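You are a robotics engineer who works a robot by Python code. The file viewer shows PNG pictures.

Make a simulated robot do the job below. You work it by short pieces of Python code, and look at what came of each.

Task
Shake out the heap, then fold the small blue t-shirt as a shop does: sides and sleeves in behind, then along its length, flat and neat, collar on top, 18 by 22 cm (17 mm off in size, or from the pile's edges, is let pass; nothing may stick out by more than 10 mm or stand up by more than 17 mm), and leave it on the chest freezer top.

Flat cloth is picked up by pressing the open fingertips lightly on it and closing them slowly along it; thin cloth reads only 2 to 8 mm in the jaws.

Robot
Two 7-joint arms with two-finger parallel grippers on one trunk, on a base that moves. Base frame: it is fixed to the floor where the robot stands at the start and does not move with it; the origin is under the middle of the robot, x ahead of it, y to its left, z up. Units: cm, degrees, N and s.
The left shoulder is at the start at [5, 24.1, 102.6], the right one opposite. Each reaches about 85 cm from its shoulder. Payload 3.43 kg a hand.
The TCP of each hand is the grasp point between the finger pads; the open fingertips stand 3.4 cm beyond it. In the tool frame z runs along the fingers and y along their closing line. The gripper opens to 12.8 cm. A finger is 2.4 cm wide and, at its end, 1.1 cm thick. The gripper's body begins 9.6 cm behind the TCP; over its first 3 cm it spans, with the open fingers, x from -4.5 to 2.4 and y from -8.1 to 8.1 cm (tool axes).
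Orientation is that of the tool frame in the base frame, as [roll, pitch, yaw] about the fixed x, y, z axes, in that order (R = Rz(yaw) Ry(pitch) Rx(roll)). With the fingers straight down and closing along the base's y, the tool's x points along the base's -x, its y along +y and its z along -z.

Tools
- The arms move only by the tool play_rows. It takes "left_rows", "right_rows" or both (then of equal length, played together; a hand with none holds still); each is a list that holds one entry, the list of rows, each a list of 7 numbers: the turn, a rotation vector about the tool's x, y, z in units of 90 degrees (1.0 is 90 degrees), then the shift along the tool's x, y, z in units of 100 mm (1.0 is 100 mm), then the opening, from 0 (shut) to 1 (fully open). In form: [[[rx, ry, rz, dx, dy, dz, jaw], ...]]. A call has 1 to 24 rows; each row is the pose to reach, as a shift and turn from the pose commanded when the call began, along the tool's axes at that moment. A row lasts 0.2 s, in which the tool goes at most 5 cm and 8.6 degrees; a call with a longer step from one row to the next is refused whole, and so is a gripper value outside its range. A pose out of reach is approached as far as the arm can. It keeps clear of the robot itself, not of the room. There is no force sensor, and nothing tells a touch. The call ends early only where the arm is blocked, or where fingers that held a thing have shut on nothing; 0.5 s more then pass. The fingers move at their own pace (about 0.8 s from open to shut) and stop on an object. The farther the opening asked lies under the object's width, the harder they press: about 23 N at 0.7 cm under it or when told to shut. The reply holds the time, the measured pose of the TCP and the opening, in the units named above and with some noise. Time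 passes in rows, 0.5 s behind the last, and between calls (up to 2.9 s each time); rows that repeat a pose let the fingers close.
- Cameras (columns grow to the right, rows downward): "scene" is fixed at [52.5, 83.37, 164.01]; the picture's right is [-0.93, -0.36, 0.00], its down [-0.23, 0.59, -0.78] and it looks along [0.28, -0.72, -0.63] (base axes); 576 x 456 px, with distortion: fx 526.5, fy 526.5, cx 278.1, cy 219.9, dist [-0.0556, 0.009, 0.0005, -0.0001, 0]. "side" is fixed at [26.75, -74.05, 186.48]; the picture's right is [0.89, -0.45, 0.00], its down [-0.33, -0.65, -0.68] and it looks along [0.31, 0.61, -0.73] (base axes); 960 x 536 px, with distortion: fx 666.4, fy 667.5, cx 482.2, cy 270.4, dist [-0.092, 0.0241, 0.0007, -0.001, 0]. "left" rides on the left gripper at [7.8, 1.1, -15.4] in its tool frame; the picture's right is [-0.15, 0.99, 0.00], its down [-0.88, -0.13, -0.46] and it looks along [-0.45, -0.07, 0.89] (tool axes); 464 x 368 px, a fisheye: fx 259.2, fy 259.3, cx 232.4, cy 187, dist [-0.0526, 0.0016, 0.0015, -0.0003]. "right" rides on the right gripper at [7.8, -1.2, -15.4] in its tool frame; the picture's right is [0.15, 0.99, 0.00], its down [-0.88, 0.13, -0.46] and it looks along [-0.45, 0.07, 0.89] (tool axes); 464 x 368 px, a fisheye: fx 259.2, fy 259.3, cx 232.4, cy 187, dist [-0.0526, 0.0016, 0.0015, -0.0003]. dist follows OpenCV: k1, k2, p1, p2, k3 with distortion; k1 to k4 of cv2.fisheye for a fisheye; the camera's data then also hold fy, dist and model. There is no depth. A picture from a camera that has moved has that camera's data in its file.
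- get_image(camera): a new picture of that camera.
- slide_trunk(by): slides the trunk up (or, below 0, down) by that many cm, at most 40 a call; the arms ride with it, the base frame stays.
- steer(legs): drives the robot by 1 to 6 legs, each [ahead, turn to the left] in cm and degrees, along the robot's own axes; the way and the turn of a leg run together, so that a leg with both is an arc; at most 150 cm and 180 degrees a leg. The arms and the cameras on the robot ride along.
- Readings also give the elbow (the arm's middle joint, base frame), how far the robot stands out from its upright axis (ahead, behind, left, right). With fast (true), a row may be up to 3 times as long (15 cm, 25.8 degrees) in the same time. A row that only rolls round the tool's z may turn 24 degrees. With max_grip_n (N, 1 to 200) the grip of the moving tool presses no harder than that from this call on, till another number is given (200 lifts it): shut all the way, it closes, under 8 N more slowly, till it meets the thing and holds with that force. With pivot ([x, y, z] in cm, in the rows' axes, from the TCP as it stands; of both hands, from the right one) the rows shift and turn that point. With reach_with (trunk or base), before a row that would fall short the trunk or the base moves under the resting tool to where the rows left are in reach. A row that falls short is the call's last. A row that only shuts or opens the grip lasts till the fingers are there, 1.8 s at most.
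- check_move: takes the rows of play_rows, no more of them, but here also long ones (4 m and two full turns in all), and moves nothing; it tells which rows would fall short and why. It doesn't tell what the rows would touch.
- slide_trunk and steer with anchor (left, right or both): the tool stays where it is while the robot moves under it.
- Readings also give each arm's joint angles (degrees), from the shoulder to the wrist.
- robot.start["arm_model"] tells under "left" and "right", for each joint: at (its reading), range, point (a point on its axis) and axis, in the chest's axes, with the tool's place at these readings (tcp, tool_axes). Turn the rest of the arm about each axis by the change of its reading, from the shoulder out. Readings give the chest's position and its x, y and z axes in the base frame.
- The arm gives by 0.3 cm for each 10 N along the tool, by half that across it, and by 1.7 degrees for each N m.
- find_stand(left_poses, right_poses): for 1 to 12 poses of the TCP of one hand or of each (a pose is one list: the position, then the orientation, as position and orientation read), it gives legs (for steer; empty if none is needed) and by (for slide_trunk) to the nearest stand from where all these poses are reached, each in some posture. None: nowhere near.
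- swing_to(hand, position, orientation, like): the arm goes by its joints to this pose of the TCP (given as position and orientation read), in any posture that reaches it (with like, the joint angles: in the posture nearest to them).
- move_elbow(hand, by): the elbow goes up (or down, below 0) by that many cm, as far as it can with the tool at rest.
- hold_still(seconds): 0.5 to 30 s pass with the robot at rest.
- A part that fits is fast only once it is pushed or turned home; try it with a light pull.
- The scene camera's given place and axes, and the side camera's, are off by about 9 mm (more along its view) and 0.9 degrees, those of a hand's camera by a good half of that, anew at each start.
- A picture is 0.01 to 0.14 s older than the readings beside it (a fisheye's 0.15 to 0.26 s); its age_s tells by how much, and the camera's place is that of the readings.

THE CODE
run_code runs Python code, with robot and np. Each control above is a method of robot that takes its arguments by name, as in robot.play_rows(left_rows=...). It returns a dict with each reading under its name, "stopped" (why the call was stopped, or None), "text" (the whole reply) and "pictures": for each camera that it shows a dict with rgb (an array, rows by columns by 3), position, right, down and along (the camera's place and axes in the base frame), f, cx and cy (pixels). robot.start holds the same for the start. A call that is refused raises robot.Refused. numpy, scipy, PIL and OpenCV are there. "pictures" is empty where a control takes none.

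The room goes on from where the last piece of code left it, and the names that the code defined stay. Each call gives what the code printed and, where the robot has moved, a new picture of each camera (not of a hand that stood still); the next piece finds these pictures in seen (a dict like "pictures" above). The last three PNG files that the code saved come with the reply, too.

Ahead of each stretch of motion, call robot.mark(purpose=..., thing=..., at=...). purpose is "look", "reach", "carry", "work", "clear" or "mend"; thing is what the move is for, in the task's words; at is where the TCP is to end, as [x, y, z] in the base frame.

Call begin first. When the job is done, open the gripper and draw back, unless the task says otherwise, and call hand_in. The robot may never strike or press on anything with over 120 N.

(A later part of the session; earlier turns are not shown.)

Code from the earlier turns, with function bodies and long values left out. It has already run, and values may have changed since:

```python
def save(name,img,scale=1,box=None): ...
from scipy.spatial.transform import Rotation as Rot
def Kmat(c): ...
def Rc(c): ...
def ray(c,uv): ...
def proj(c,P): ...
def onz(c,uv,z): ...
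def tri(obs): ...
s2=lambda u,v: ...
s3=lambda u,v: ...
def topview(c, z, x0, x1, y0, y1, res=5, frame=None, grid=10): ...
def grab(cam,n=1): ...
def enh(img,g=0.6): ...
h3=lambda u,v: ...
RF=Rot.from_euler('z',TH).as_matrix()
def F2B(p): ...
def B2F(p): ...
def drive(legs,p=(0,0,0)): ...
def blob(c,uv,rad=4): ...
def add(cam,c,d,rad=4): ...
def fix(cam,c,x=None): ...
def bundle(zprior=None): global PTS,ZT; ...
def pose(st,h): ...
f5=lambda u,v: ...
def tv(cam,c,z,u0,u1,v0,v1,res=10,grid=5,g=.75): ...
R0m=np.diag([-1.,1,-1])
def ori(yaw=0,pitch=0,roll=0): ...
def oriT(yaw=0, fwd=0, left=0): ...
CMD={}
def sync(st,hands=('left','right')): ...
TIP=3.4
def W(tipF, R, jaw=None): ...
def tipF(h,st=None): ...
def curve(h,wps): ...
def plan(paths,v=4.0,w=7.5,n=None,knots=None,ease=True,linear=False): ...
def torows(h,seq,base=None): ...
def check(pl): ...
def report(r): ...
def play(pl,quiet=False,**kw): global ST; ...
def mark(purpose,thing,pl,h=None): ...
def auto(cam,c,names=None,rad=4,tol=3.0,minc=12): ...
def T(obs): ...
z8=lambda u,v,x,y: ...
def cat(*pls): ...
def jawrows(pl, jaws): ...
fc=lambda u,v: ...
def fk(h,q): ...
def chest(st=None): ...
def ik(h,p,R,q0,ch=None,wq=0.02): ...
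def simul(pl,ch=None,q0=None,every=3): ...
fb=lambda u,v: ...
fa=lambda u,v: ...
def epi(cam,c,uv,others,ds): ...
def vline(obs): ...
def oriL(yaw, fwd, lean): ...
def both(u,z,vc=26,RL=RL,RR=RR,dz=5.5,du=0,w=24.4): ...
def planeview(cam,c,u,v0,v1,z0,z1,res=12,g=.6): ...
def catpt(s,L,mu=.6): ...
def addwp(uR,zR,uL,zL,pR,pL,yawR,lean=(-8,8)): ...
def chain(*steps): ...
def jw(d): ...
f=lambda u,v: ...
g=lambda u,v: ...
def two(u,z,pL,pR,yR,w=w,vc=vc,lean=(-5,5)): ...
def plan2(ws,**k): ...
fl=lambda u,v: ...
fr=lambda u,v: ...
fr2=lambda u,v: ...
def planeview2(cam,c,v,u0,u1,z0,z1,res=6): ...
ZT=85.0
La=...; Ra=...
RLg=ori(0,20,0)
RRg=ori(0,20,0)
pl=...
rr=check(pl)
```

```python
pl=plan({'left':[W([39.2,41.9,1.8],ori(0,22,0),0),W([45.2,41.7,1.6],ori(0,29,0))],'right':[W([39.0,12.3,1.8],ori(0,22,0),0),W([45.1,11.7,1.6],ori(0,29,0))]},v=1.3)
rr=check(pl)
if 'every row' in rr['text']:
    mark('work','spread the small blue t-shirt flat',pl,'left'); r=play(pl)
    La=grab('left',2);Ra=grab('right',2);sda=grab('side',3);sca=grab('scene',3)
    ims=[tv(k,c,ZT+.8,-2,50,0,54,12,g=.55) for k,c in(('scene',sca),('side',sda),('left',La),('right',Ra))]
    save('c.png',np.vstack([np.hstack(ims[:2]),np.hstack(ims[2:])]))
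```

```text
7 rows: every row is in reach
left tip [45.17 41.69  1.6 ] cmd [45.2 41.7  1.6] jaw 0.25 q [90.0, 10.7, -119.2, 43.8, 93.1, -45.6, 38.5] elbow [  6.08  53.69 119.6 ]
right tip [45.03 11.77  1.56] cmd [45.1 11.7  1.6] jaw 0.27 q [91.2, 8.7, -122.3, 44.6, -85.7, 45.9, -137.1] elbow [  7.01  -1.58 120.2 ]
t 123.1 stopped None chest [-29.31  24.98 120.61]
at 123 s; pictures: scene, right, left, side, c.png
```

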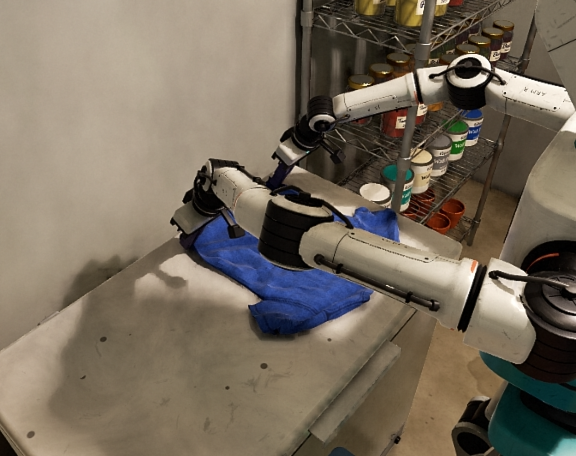

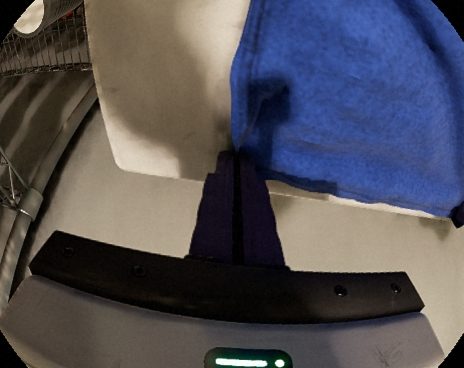

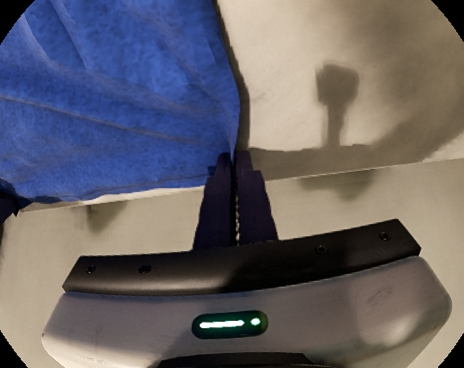

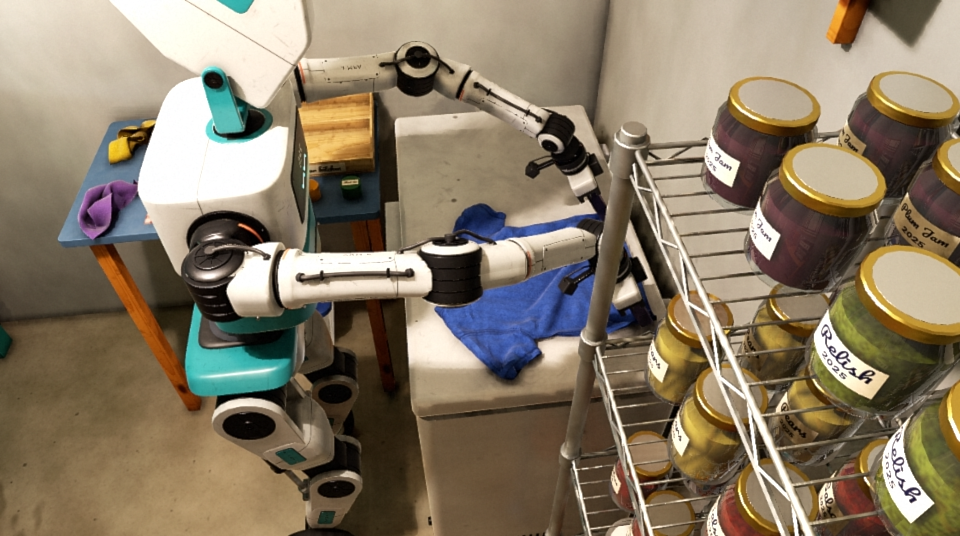

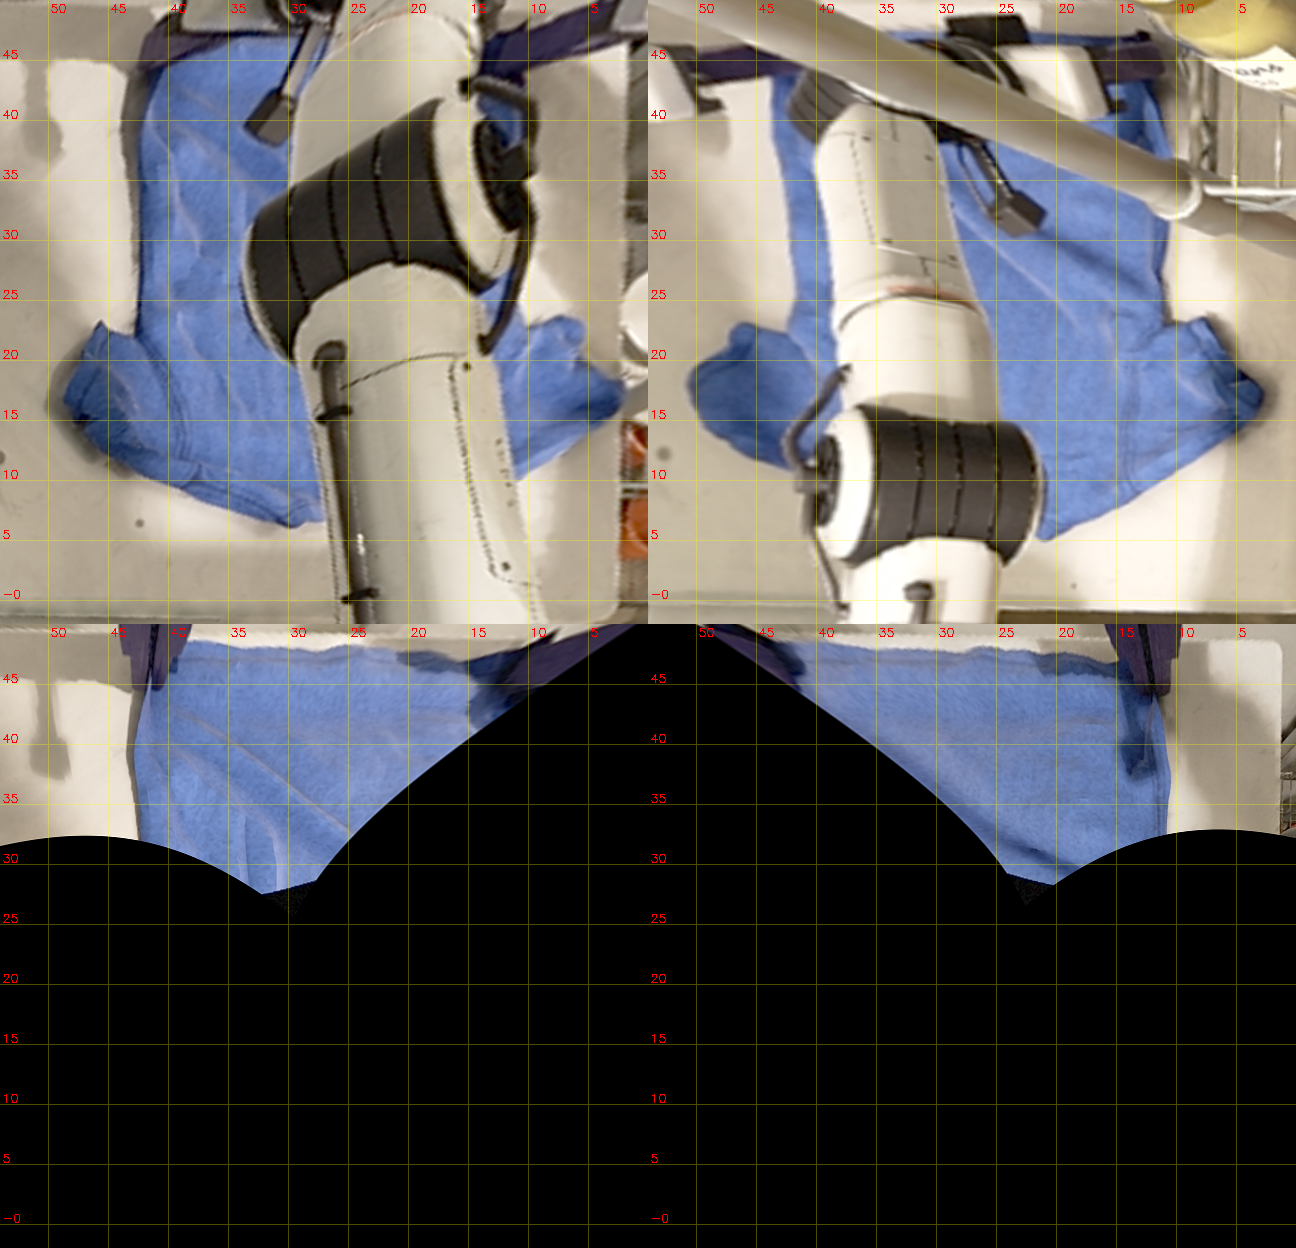

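```python
def oriP(pitch,lean,yaw=0):
    # closing line near v; pitch about it, then lean sideways about u, then yaw
    return RF@Rot.from_euler('z',yaw,degrees=True).as_matrix()@Rot.from_euler('x',lean,degrees=True).as_matrix()@Rot.from_euler('y',-pitch,degrees=True).as_matrix()@R0m
def segd(a,b,c,d):
    s=np.linspace(0,1,12)[:,None]; A=a+(b-a)*s;B=c+(d-c)*s
    return np.linalg.norm(A[:,None]-B[None],axis=2).min()
def caps(pts,p,R):
    P=lambda x,y,z:B2F(p+R@np.array([x,y,z]))
    return [('upper',pts[1],pts[3],6.5),('fore',pts[3],pts[5],5),('wrist',pts[5],P(-1,0,-12),5),('bar',P(-1,-5.5,-11.5),P(-1,5.5,-11.5),3.8),('cam',P(8.5,0,-16),P(4,0,-19),3),('fing',P(0,0,2),P(0,0,-9),2.5)]
def clear(pl,o=None):
    pl={h:pl.get(h,[CMD[h]]*len(next(iter(pl.values())))) for h in('left','right')}
    o=simul(pl,every=0); best=(99,);post=(99,)
    for i in range(len(pl['left'])):
        A=caps(o['left'][i][2],*pl['left'][i][:2]);B=caps(o['right'][i][2],*pl['right'][i][:2])
        for n1,a,b,r1 in A:
            for n2,c,d,r2 in B:
                g=segd(a,b,c,d)-r1-r2
                if g<best[0]: best=(round(g,1),i,n1,n2)
        for n2,c,d,r2 in B:
            g=segd(np.array([23.7,-14.4,85]),np.array([23.7,-14.4,150]),c,d)-r2-2
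            if g<post[0]: post=(round(g,1),i,n2)
    print('arms gap',best,'post gap',post,'max ik err',{h:round(max(x[1] for x in o[h]),1) for h in o},'end q',{h:np.round(o[h][-1][0]).tolist() for h in o})
    return o
pl=chain(lambda:plan({'right':[W([45.1,11.6,1.0],ori(0,29,0))]},v=1),
         lambda:jw({'right':[2.6,2.6]}),
         lambda:plan({'right':[W([42.5,11.6,6],oriP(26,0),3.4),W([24,27,19],oriP(3,10,-5),6)],
                      'left':[W([45.2,41.7,1.6],oriP(30,-6)),W([45.2,41.7,1.6],oriP(31,-20))]},v=3.8,w=7))
clear(pl); rr=check(pl)
if 'every row' in rr['text']:
    mark('reach','left sleeve of the small blue t-shirt',pl,'right'); r=play(pl)
    Ra=grab('right',4);sda=grab('side',3);sca=grab('scene',3)
    save('c.png',tv('right',Ra,ZT+.8,0,50,0,54,22,g=.55))
    save('b.png',np.hstack([tv(k,c,ZT+.8,0,50,0,54,12,g=.55) for k,c in(('scene',sca),('side',sda))]))
```

```text
arms gap (np.float64(11.5), 0, 'bar', 'bar') post gap (np.float64(11.2), 5, 'fore') max ik err {'left': np.float64(0.0), 'right': np.float64(0.0)} end q {'left': [84.0, 22.0, -107.0, 48.0, 104.0, -36.0, 27.0], 'right': [114.0, 10.0, -109.0, 71.0, -61.0, 74.0, -117.0]}
13 rows: every row is in reach
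left tip [45.22 41.72  1.61] cmd [45.2 41.7  1.6] jaw 0.25 q [85.4, 22.3, -109.0, 48.7, 105.6, -35.4, 27.0] elbow [  4.42  59.67 117.5 ]
right tip [23.95 27.02 18.98] cmd [24. 27. 19.] jaw 5.87 q [114.4, 9.5, -109.5, 71.8, -60.4, 73.8, -117.8] elbow [  4.45  -1.84 132.6 ]
t 126.8 stopped None chest [-29.31  24.98 120.49]
at 127 s; pictures: scene, right, left, side, c.png, b.png
```

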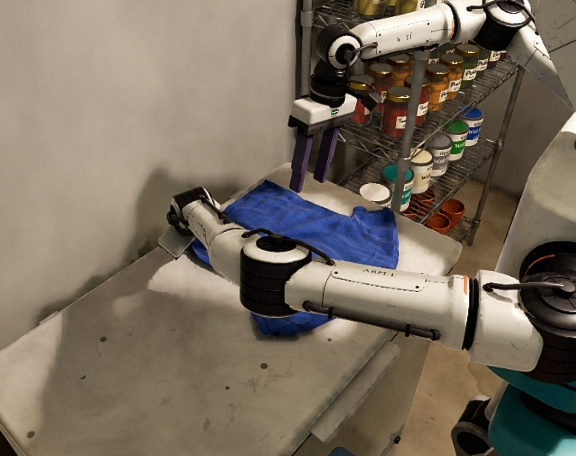

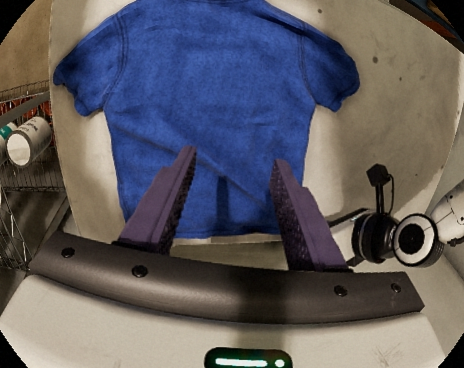

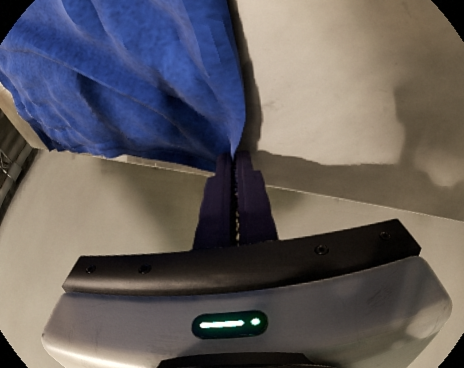

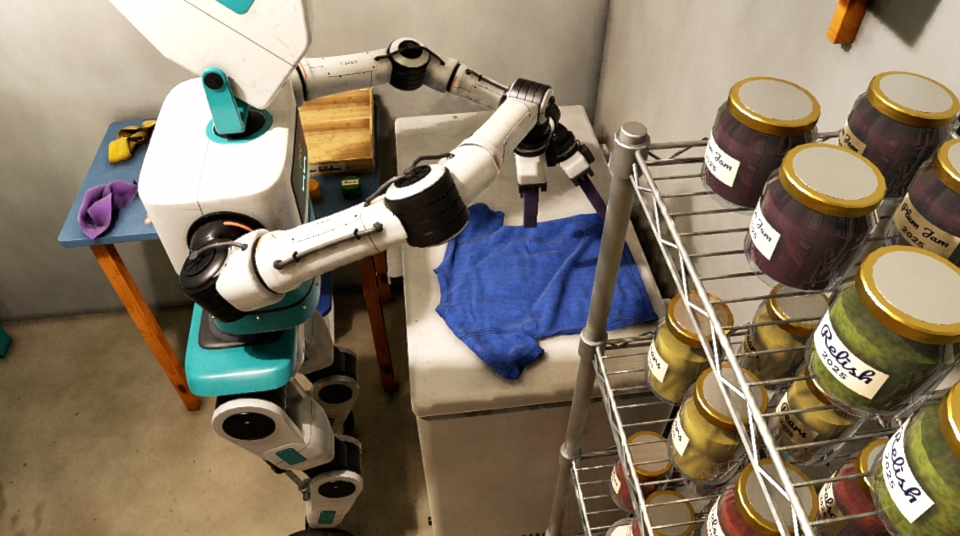

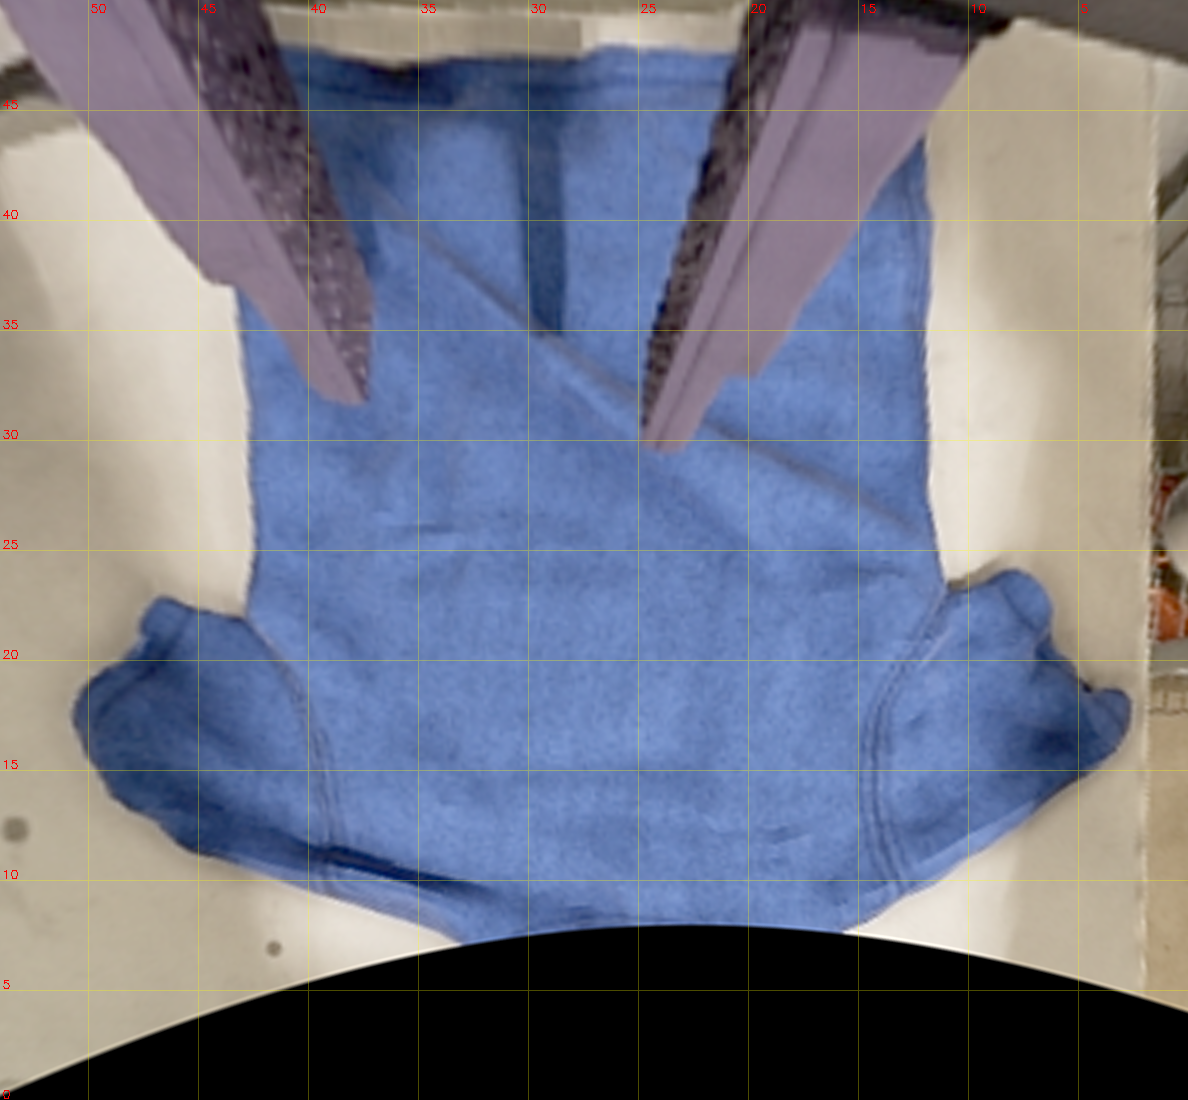

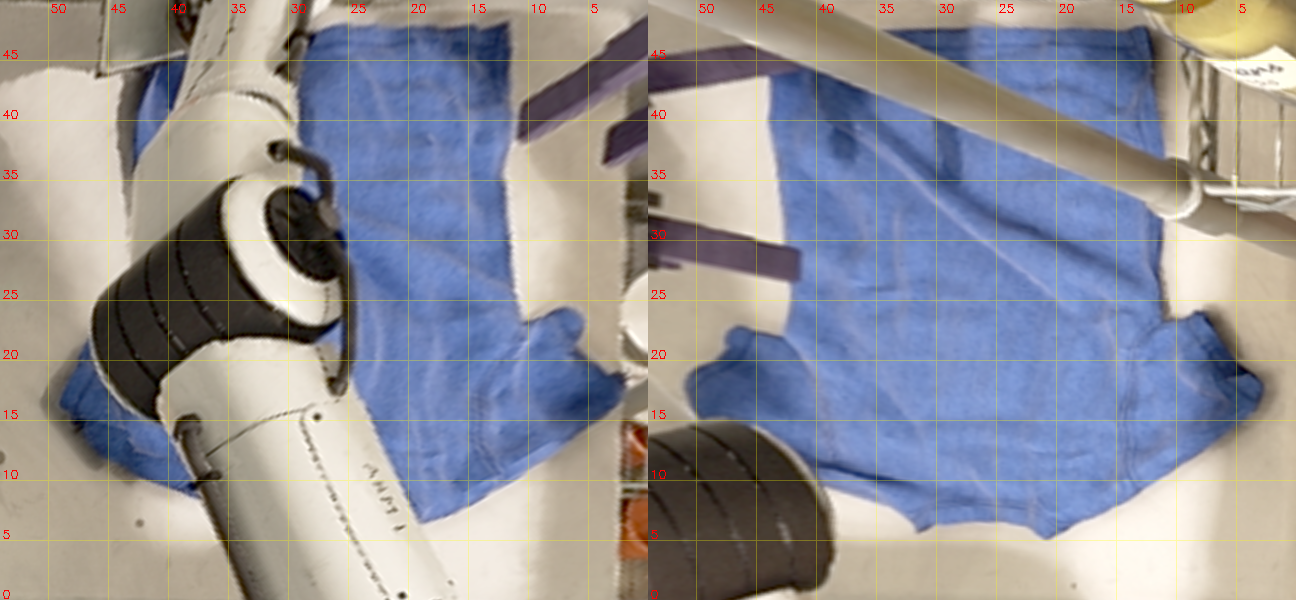

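```python
pl=plan({'right':[W([17.8,45.0,7],oriP(0,18,-30),4.2)]},v=3.6)
clear(pl); rr=check(pl)
if 'every row' in rr['text']:
    mark('reach','left sleeve of the small blue t-shirt',pl,'right'); r=play(pl)
    Rb=grab('right',4);scb=grab('scene',3)
    save('a.png',enh(Rb['rgb'],.45),6,(140,50,340,240))
    save('b.png',np.hstack([tv(k,c,ZT+2,6,28,36,56,25,grid=2,g=.5) for k,c in(('right',Ra),('right',Rb),('scene',scb))]))
```

```text
arms gap (np.float64(0.5), 7, 'fore', 'bar') post gap (np.float64(14.7), 0, 'upper') max ik err {'left': np.float64(0.0), 'right': np.float64(0.0)} end q {'left': [85.0, 22.0, -109.0, 49.0, 106.0, -36.0, 27.0], 'right': [107.0, -15.0, -118.0, 68.0, -67.0, 51.0, -72.0]}
8 rows: every row is in reach
left tip [45.22 41.69  1.63] cmd [45.2 41.7  1.6] jaw 0.25 q [85.3, 22.3, -109.0, 48.6, 105.6, -35.4, 27.0] elbow [  4.45  59.58 117.5 ]
right tip [17.76 45.06  7.04] cmd [17.8 45.   7. ] jaw 4.18 q [106.3, -14.9, -117.4, 68.5, -67.8, 50.9, -72.0] elbow [  4.5  11.1 128. ]
t 128.8 stopped None chest [-29.31  24.98 120.57]
at 129 s; pictures: scene, right, side, a.png, b.png
```

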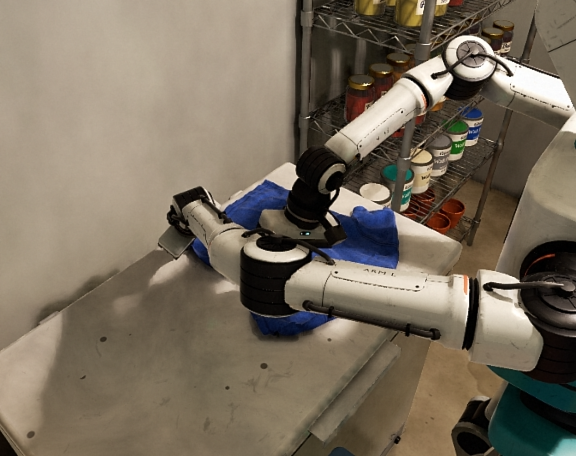

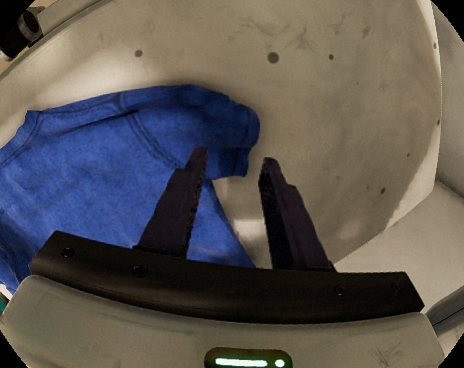

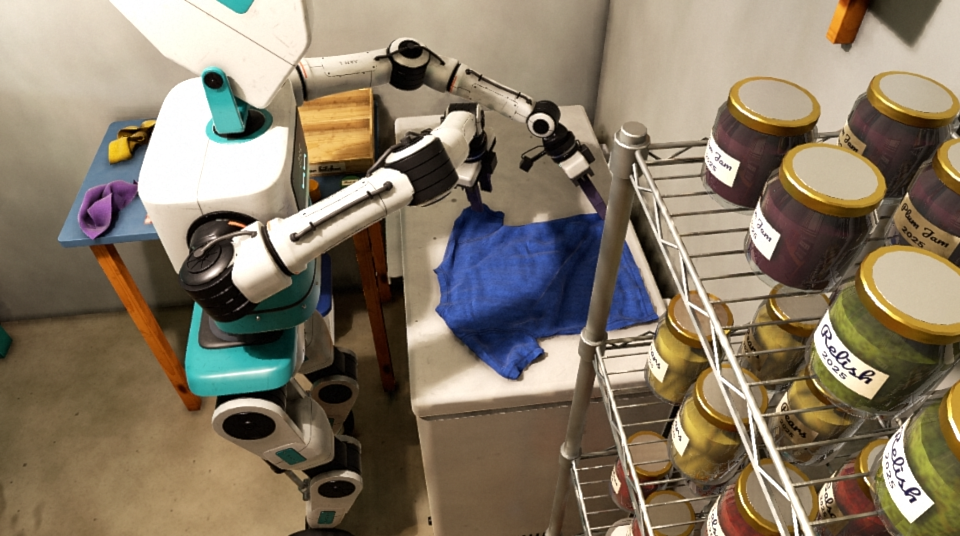

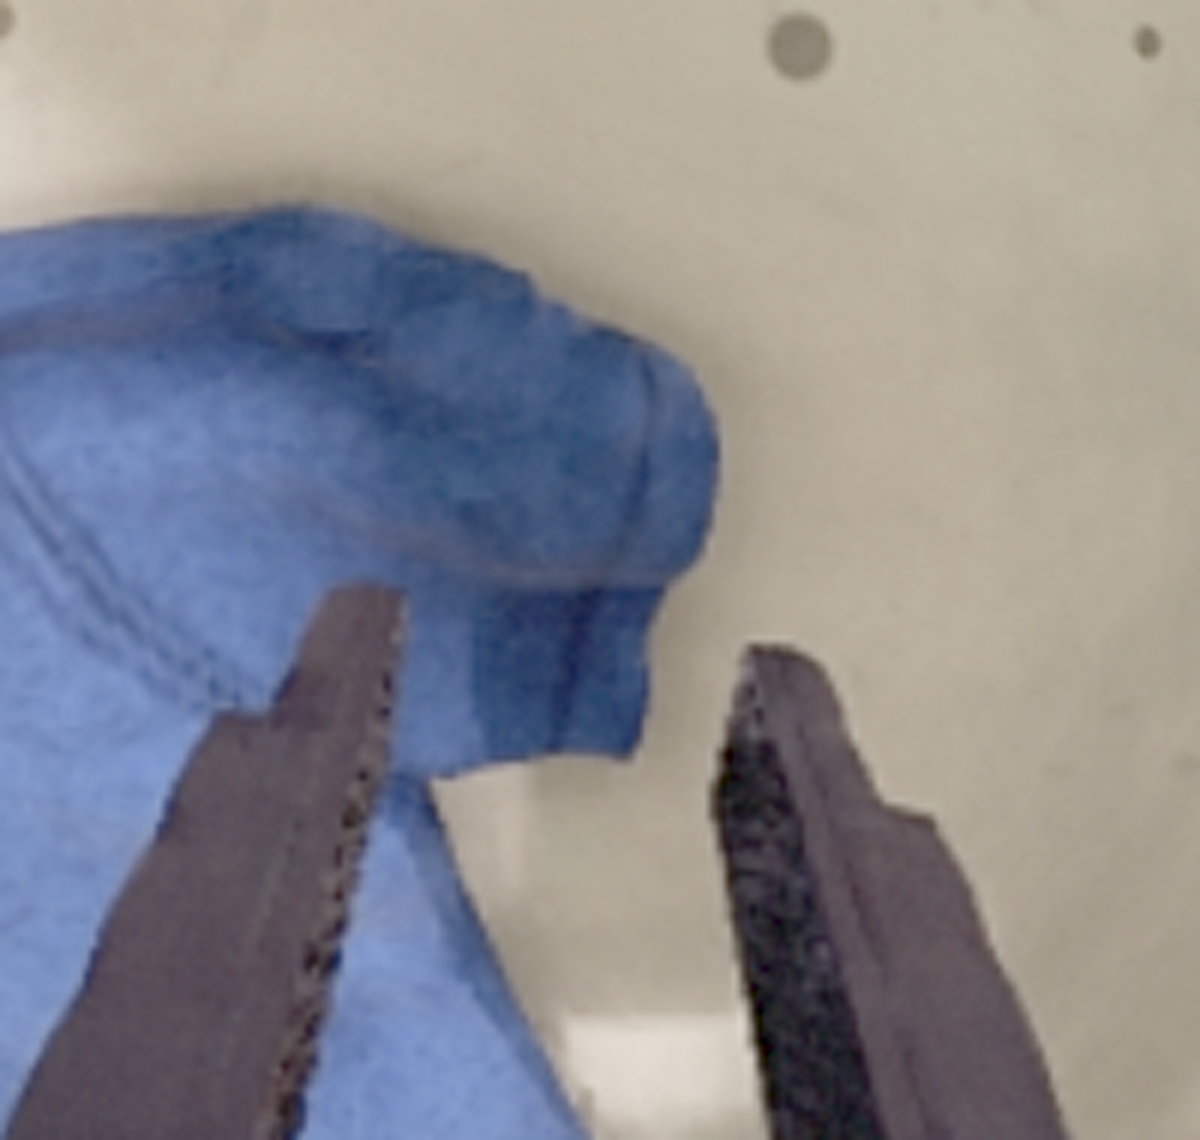

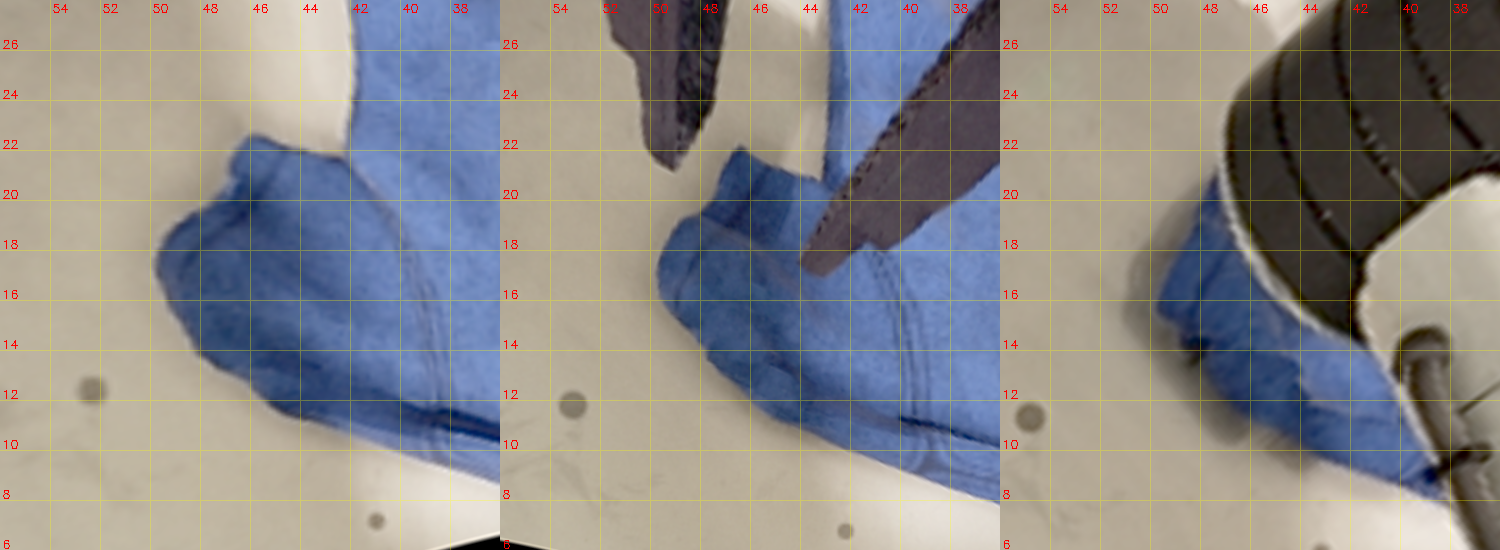

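```python
def pinch(h,c,R,op,zc=0.2):
    # close from op with the lowest fingertip edge kept at height zc
    Rf=RF.T@R; sy=abs(Rf[2,1]);sx=abs(Rf[2,0]); out=[]
    for j in list(np.arange(op,1.0,-0.75))+[0,0]:
        z=zc+1.15*sx+(max(j,.3)/2+0.9)*sy; P,_,_=W([c[0],c[1],z],R); out.append((P-R[:,2]*TIP,R,j/12.8))
    return out
def ztouch(R,op,zc=0.2):
    Rf=RF.T@R; return zc+1.15*abs(Rf[2,0])+(op/2+0.9)*abs(Rf[2,1])
Rg=oriP(0,18,-30); c=(18.9,48.1)
pg=chain(lambda:plan({'right':[W([18.3,47.1,4.2],Rg,3.8),W([*c,ztouch(Rg,3.8)],Rg,3.8)],'left':[W([45.2,41.7,1.65],oriP(31,-24)),W([45.2,41.7,1.7],oriP(31,-27))]},v=2.2,w=4),
         lambda:{'right':pinch('right',c,Rg,3.8)})
o=clear(pg); rr=check(pg)
def arc(g,vf,vend,H,zend,z0,n=5,du=0):
    pts=[]
    for a in np.linspace(0,np.pi,n+1)[1:]:
        t=a/np.pi; v=(g[1]+vend)/2+(g[1]-vend)/2*np.cos(a); z=z0+(zend-z0)*t+(H-(z0+zend)/2)*np.sin(a)**0.9 if a<3.14 else zend
        pts.append([g[0]+du*t,v,z])
    return pts
An=arc((18.9,48.1),35.4,23.6,10,2.0,0.6,6,du=.6); Af=arc((45.2,41.7),36.2,31.4,5.6,2.0,1.7,6,du=.2)
print(np.array(An),np.array(Af))
ln=[(18,-26),(19,-15),(22,-3),(26,8),(30,16),(33,20)]; lf=[(31,-26),(32,-21),(34,-13),(36,-5),(37,1),(38,4)]
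def foldL(): return plan({'right':[W(p,oriP(0,l,y),0) for p,(l,y) in zip(An,ln)],'left':[W(p,oriP(a,l),0) for p,(a,l) in zip(Af,lf)]},v=2.2,w=6)
full=chain(lambda:pg,foldL); o=clear(full); rr=check(full)
```

```text
arms gap (np.float64(0.4), 1, 'fore', 'bar') post gap (np.float64(23.9), 0, 'upper') max ik err {'left': np.float64(0.0), 'right': np.float64(0.0)} end q {'left': [81.0, 25.0, -102.0, 47.0, 112.0, -35.0, 18.0], 'right': [93.0, -22.0, -117.0, 53.0, -74.0, 52.0, -76.0]}
11 rows: right hand would fall short: row 5, 6, 7, 8, 9, 10, 11 (row 5: the arm would meet the robot's body; short by 0.6 cm and 0.0 degrees; the last pose is in reach with the trunk moved by -5.0 cm; with reach_with the robot looks for a place from which the rows are in reach)
[[19.   46.46  5.5 ]
 [19.1  41.98  8.71]
 [19.2  35.85 10.  ]
 [19.3  29.73  9.18]
 [19.4  25.24  6.43]
 [19.5  23.6   2.  ]] [[45.23 41.01  3.76]
 [45.27 39.12  5.09]
 [45.3  36.55  5.6 ]
 [45.33 33.97  5.19]
 [45.37 32.09  3.96]
 [45.4  31.4   2.  ]]
arms gap (np.float64(0.4), 1, 'fore', 'bar') post gap (np.float64(9.1), 27, 'fore') max ik err {'left': np.float64(0.0), 'right': np.float64(0.0)} end q {'left': [91.0, -4.0, -128.0, 44.0, 81.0, -43.0, 62.0], 'right': [83.0, 28.0, -100.0, 76.0, -61.0, 62.0, -162.0]}
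28 rows: right hand would fall short: row 4, 5, 6, 7, 8, 9 (row 4: the arm would meet the robot's body; short by 0.5 cm and 0.0 degrees; another posture of the arm reaches the last pose; with reach_with the robot looks for a place from which the rows are in reach)
at 129 s; pictures: scene, side
```

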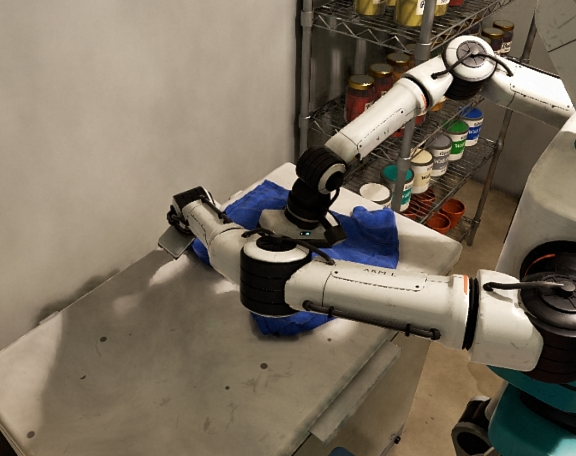

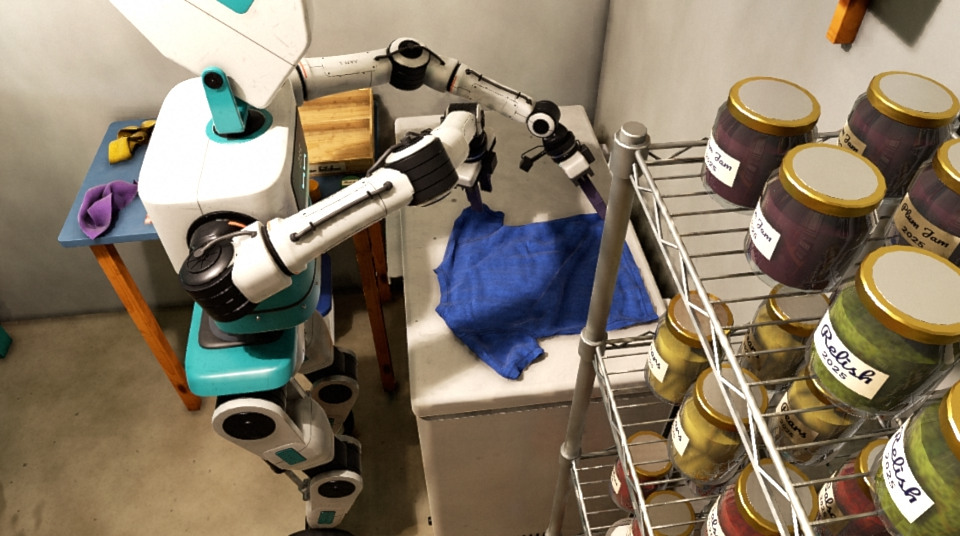

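```python
for lean in (23,27):
    Rg=oriP(2,lean,-28)
    pg=chain(lambda:plan({'right':[W([18.0,46.2,5.0],Rg,3.8),W([18.5,47.4,3.4],Rg,3.8),W([*c,ztouch(Rg,3.8)],Rg,3.8)],'left':[W([45.2,41.7,1.7],oriP(31,-27)),W([45.2,41.7,1.7],oriP(31,-28)),W([45.2,41.7,1.7],oriP(31,-28))]},v=2.2,w=4),
         lambda:{'right':pinch('right',c,Rg,3.8)})
    ln=[(lean,-24),(lean,-14),(lean+1,-3),(28,8),(31,15),(33,18)]; lf=[(31,-27),(32,-22),(34,-14),(36,-5),(37,1),(38,4)]
    full=chain(lambda:pg,foldL); o=clear(full); rr=check(pg); rr=check(full)
    if 'every row' in rr['text']: break
print(lean)
```

```text
arms gap (np.float64(1.3), 0, 'fore', 'bar') post gap (np.float64(9.1), 27, 'fore') max ik err {'left': np.float64(0.0), 'right': np.float64(0.0)} end q {'left': [91.0, -4.0, -128.0, 44.0, 81.0, -43.0, 62.0], 'right': [86.0, 28.0, -103.0, 78.0, -59.0, 59.0, -160.0]}
11 rows: every row is in reach
28 rows: every row is in reach
23
at 129 s; pictures: scene, side
```

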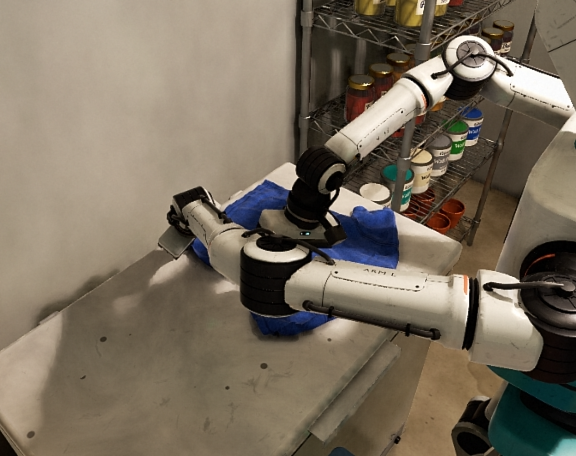

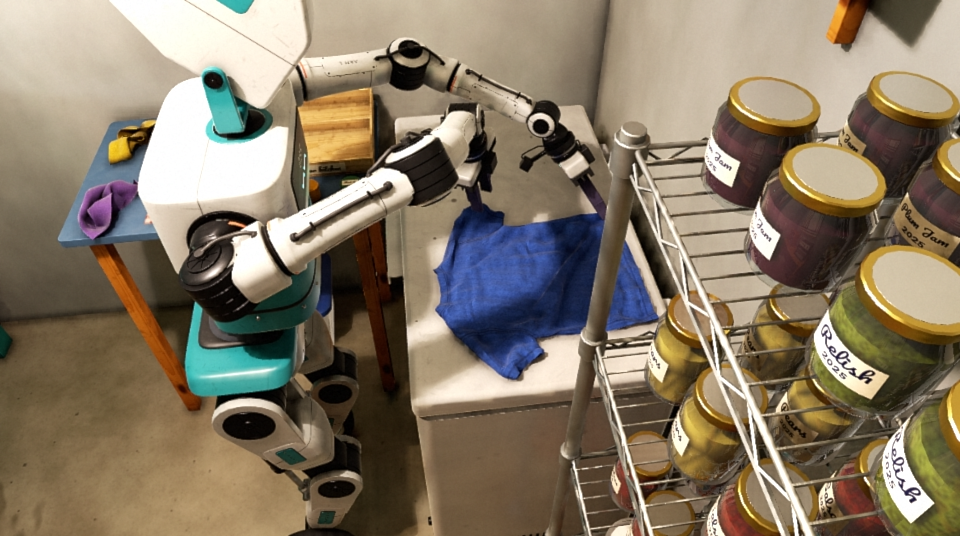

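```python
mark('reach','left sleeve of the small blue t-shirt',pg,'right'); r=play(pg)
Rb=grab('right',2); save('a.png',enh(Rb['rgb'],.45),5,(110,20,340,240))
```

```text
left tip [45.17 41.71  1.78] cmd [45.2 41.7  1.7] jaw 0.25 q [80.8, 25.2, -100.7, 46.9, 112.9, -35.5, 17.2] elbow [  3.64  60.99 115.5 ]
right tip [18.89 48.13  0.72] cmd [18.9  48.1   0.65] jaw 0.0 q [93.8, -17.9, -116.8, 62.2, -83.1, 46.1, -69.4] elbow [  4.83  12.59 121.6 ]
t 131.1 stopped None chest [-29.32  24.98 120.55]
at 131 s; pictures: scene, right, left, side, a.png
```

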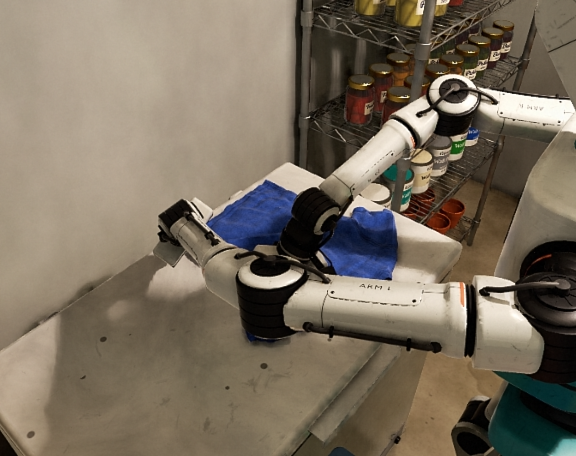

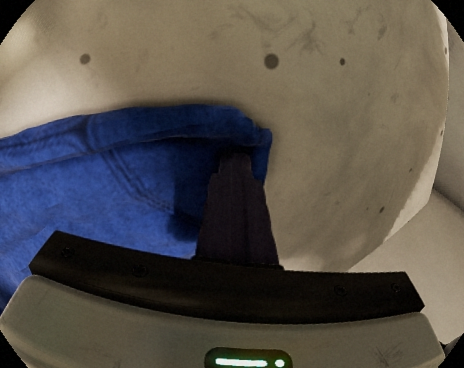

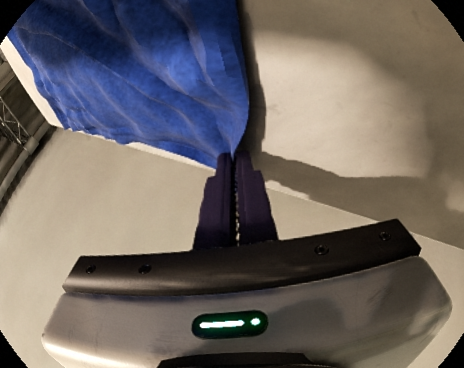

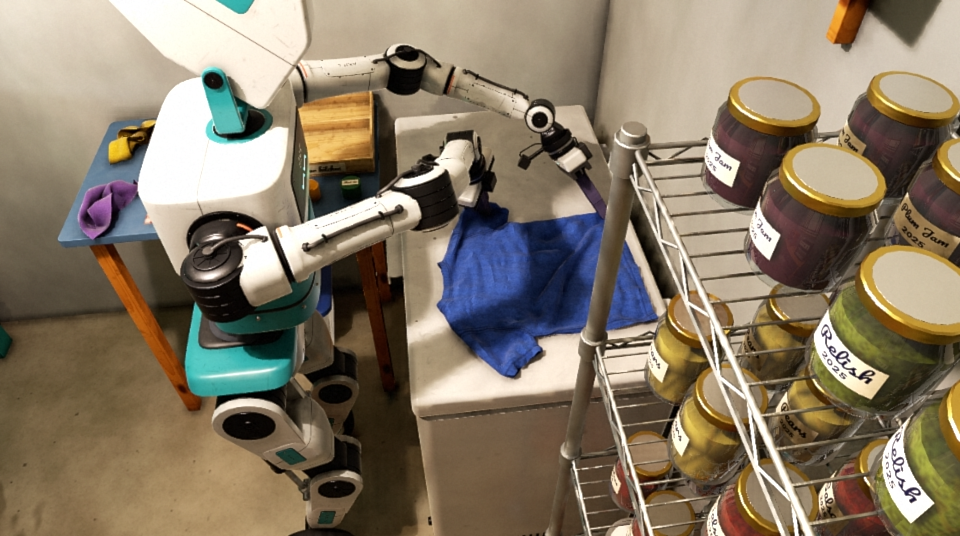

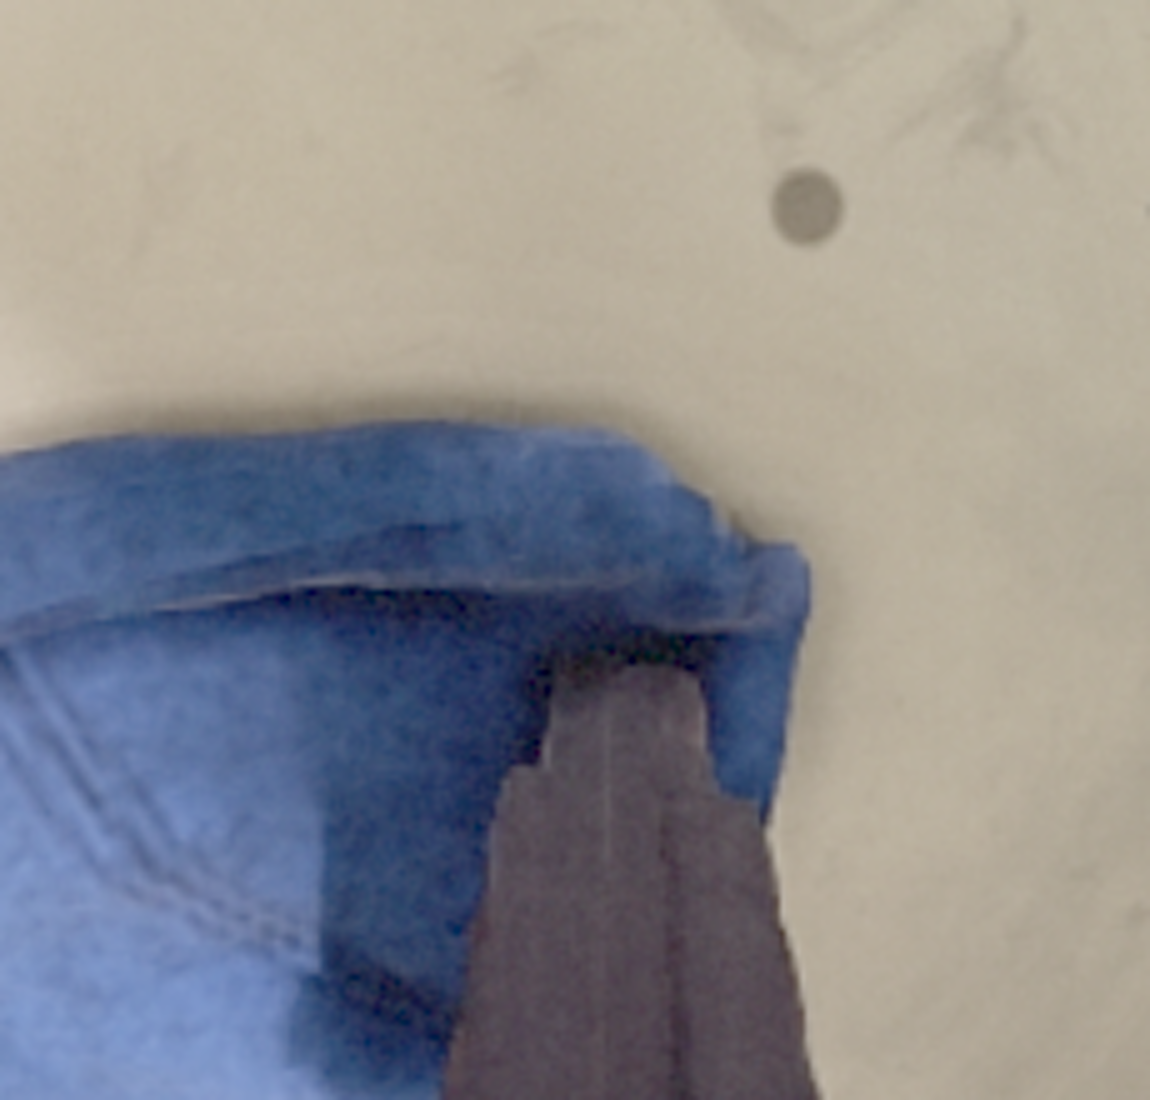

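```python
print(tipF('left'),tipF('right'))
pl=plan({'right':[W([18.0,46.6,4],oriP(2,24,-22),1.0),W([15.2,44.8,7],ori(55,30,0),4.5)]},v=3,w=8)
o=clear(pl); rr=check(pl)
if 'every row' in rr['text']:
    mark('mend','left sleeve of the small blue t-shirt',pl,'right'); r=play(pl)
    Rb=grab('right',4);scb=grab('scene',3);sdb=grab('side',3)
    save('a.png',enh(Rb['rgb'],.45),4,(100,10,400,270))
    save('b.png',np.hstack([tv(k,c_,ZT+1.5,2,30,30,56,19,grid=2,g=.5) for k,c_ in(('right',Rb),('scene',scb),('side',sdb))]))
    save('c.png',tv('side',sdb,ZT+.8,0,50,0,54,16,g=.6))
```

```text
[45.2 41.7  1.7] [18.9  48.1   0.65]
arms gap (np.float64(3.0), 0, 'fore', 'bar') post gap (np.float64(18.5), 7, 'upper') max ik err {'left': np.float64(0.0), 'right': np.float64(0.0)} end q {'left': [81.0, 25.0, -100.0, 46.0, 113.0, -36.0, 17.0], 'right': [106.0, -6.0, -116.0, 91.0, -98.0, 41.0, -129.0]}
13 rows: every row is in reach
left tip [45.17 41.72  1.75] cmd [45.2 41.7  1.7] jaw 0.25 q [80.7, 25.2, -100.7, 46.8, 113.0, -35.4, 17.1] elbow [  3.64  60.99 115.5 ]
right tip [15.12 44.81  6.99] cmd [15.2 44.8  7. ] jaw 4.37 q [105.9, -6.3, -115.4, 91.0, -99.1, 41.3, -128.1] elbow [  5.67   6.53 128.2 ]
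t 134.3 stopped None chest [-29.31  25.   120.6 ]
at 134 s; pictures: scene, right, side, a.png, b.png, c.png
```

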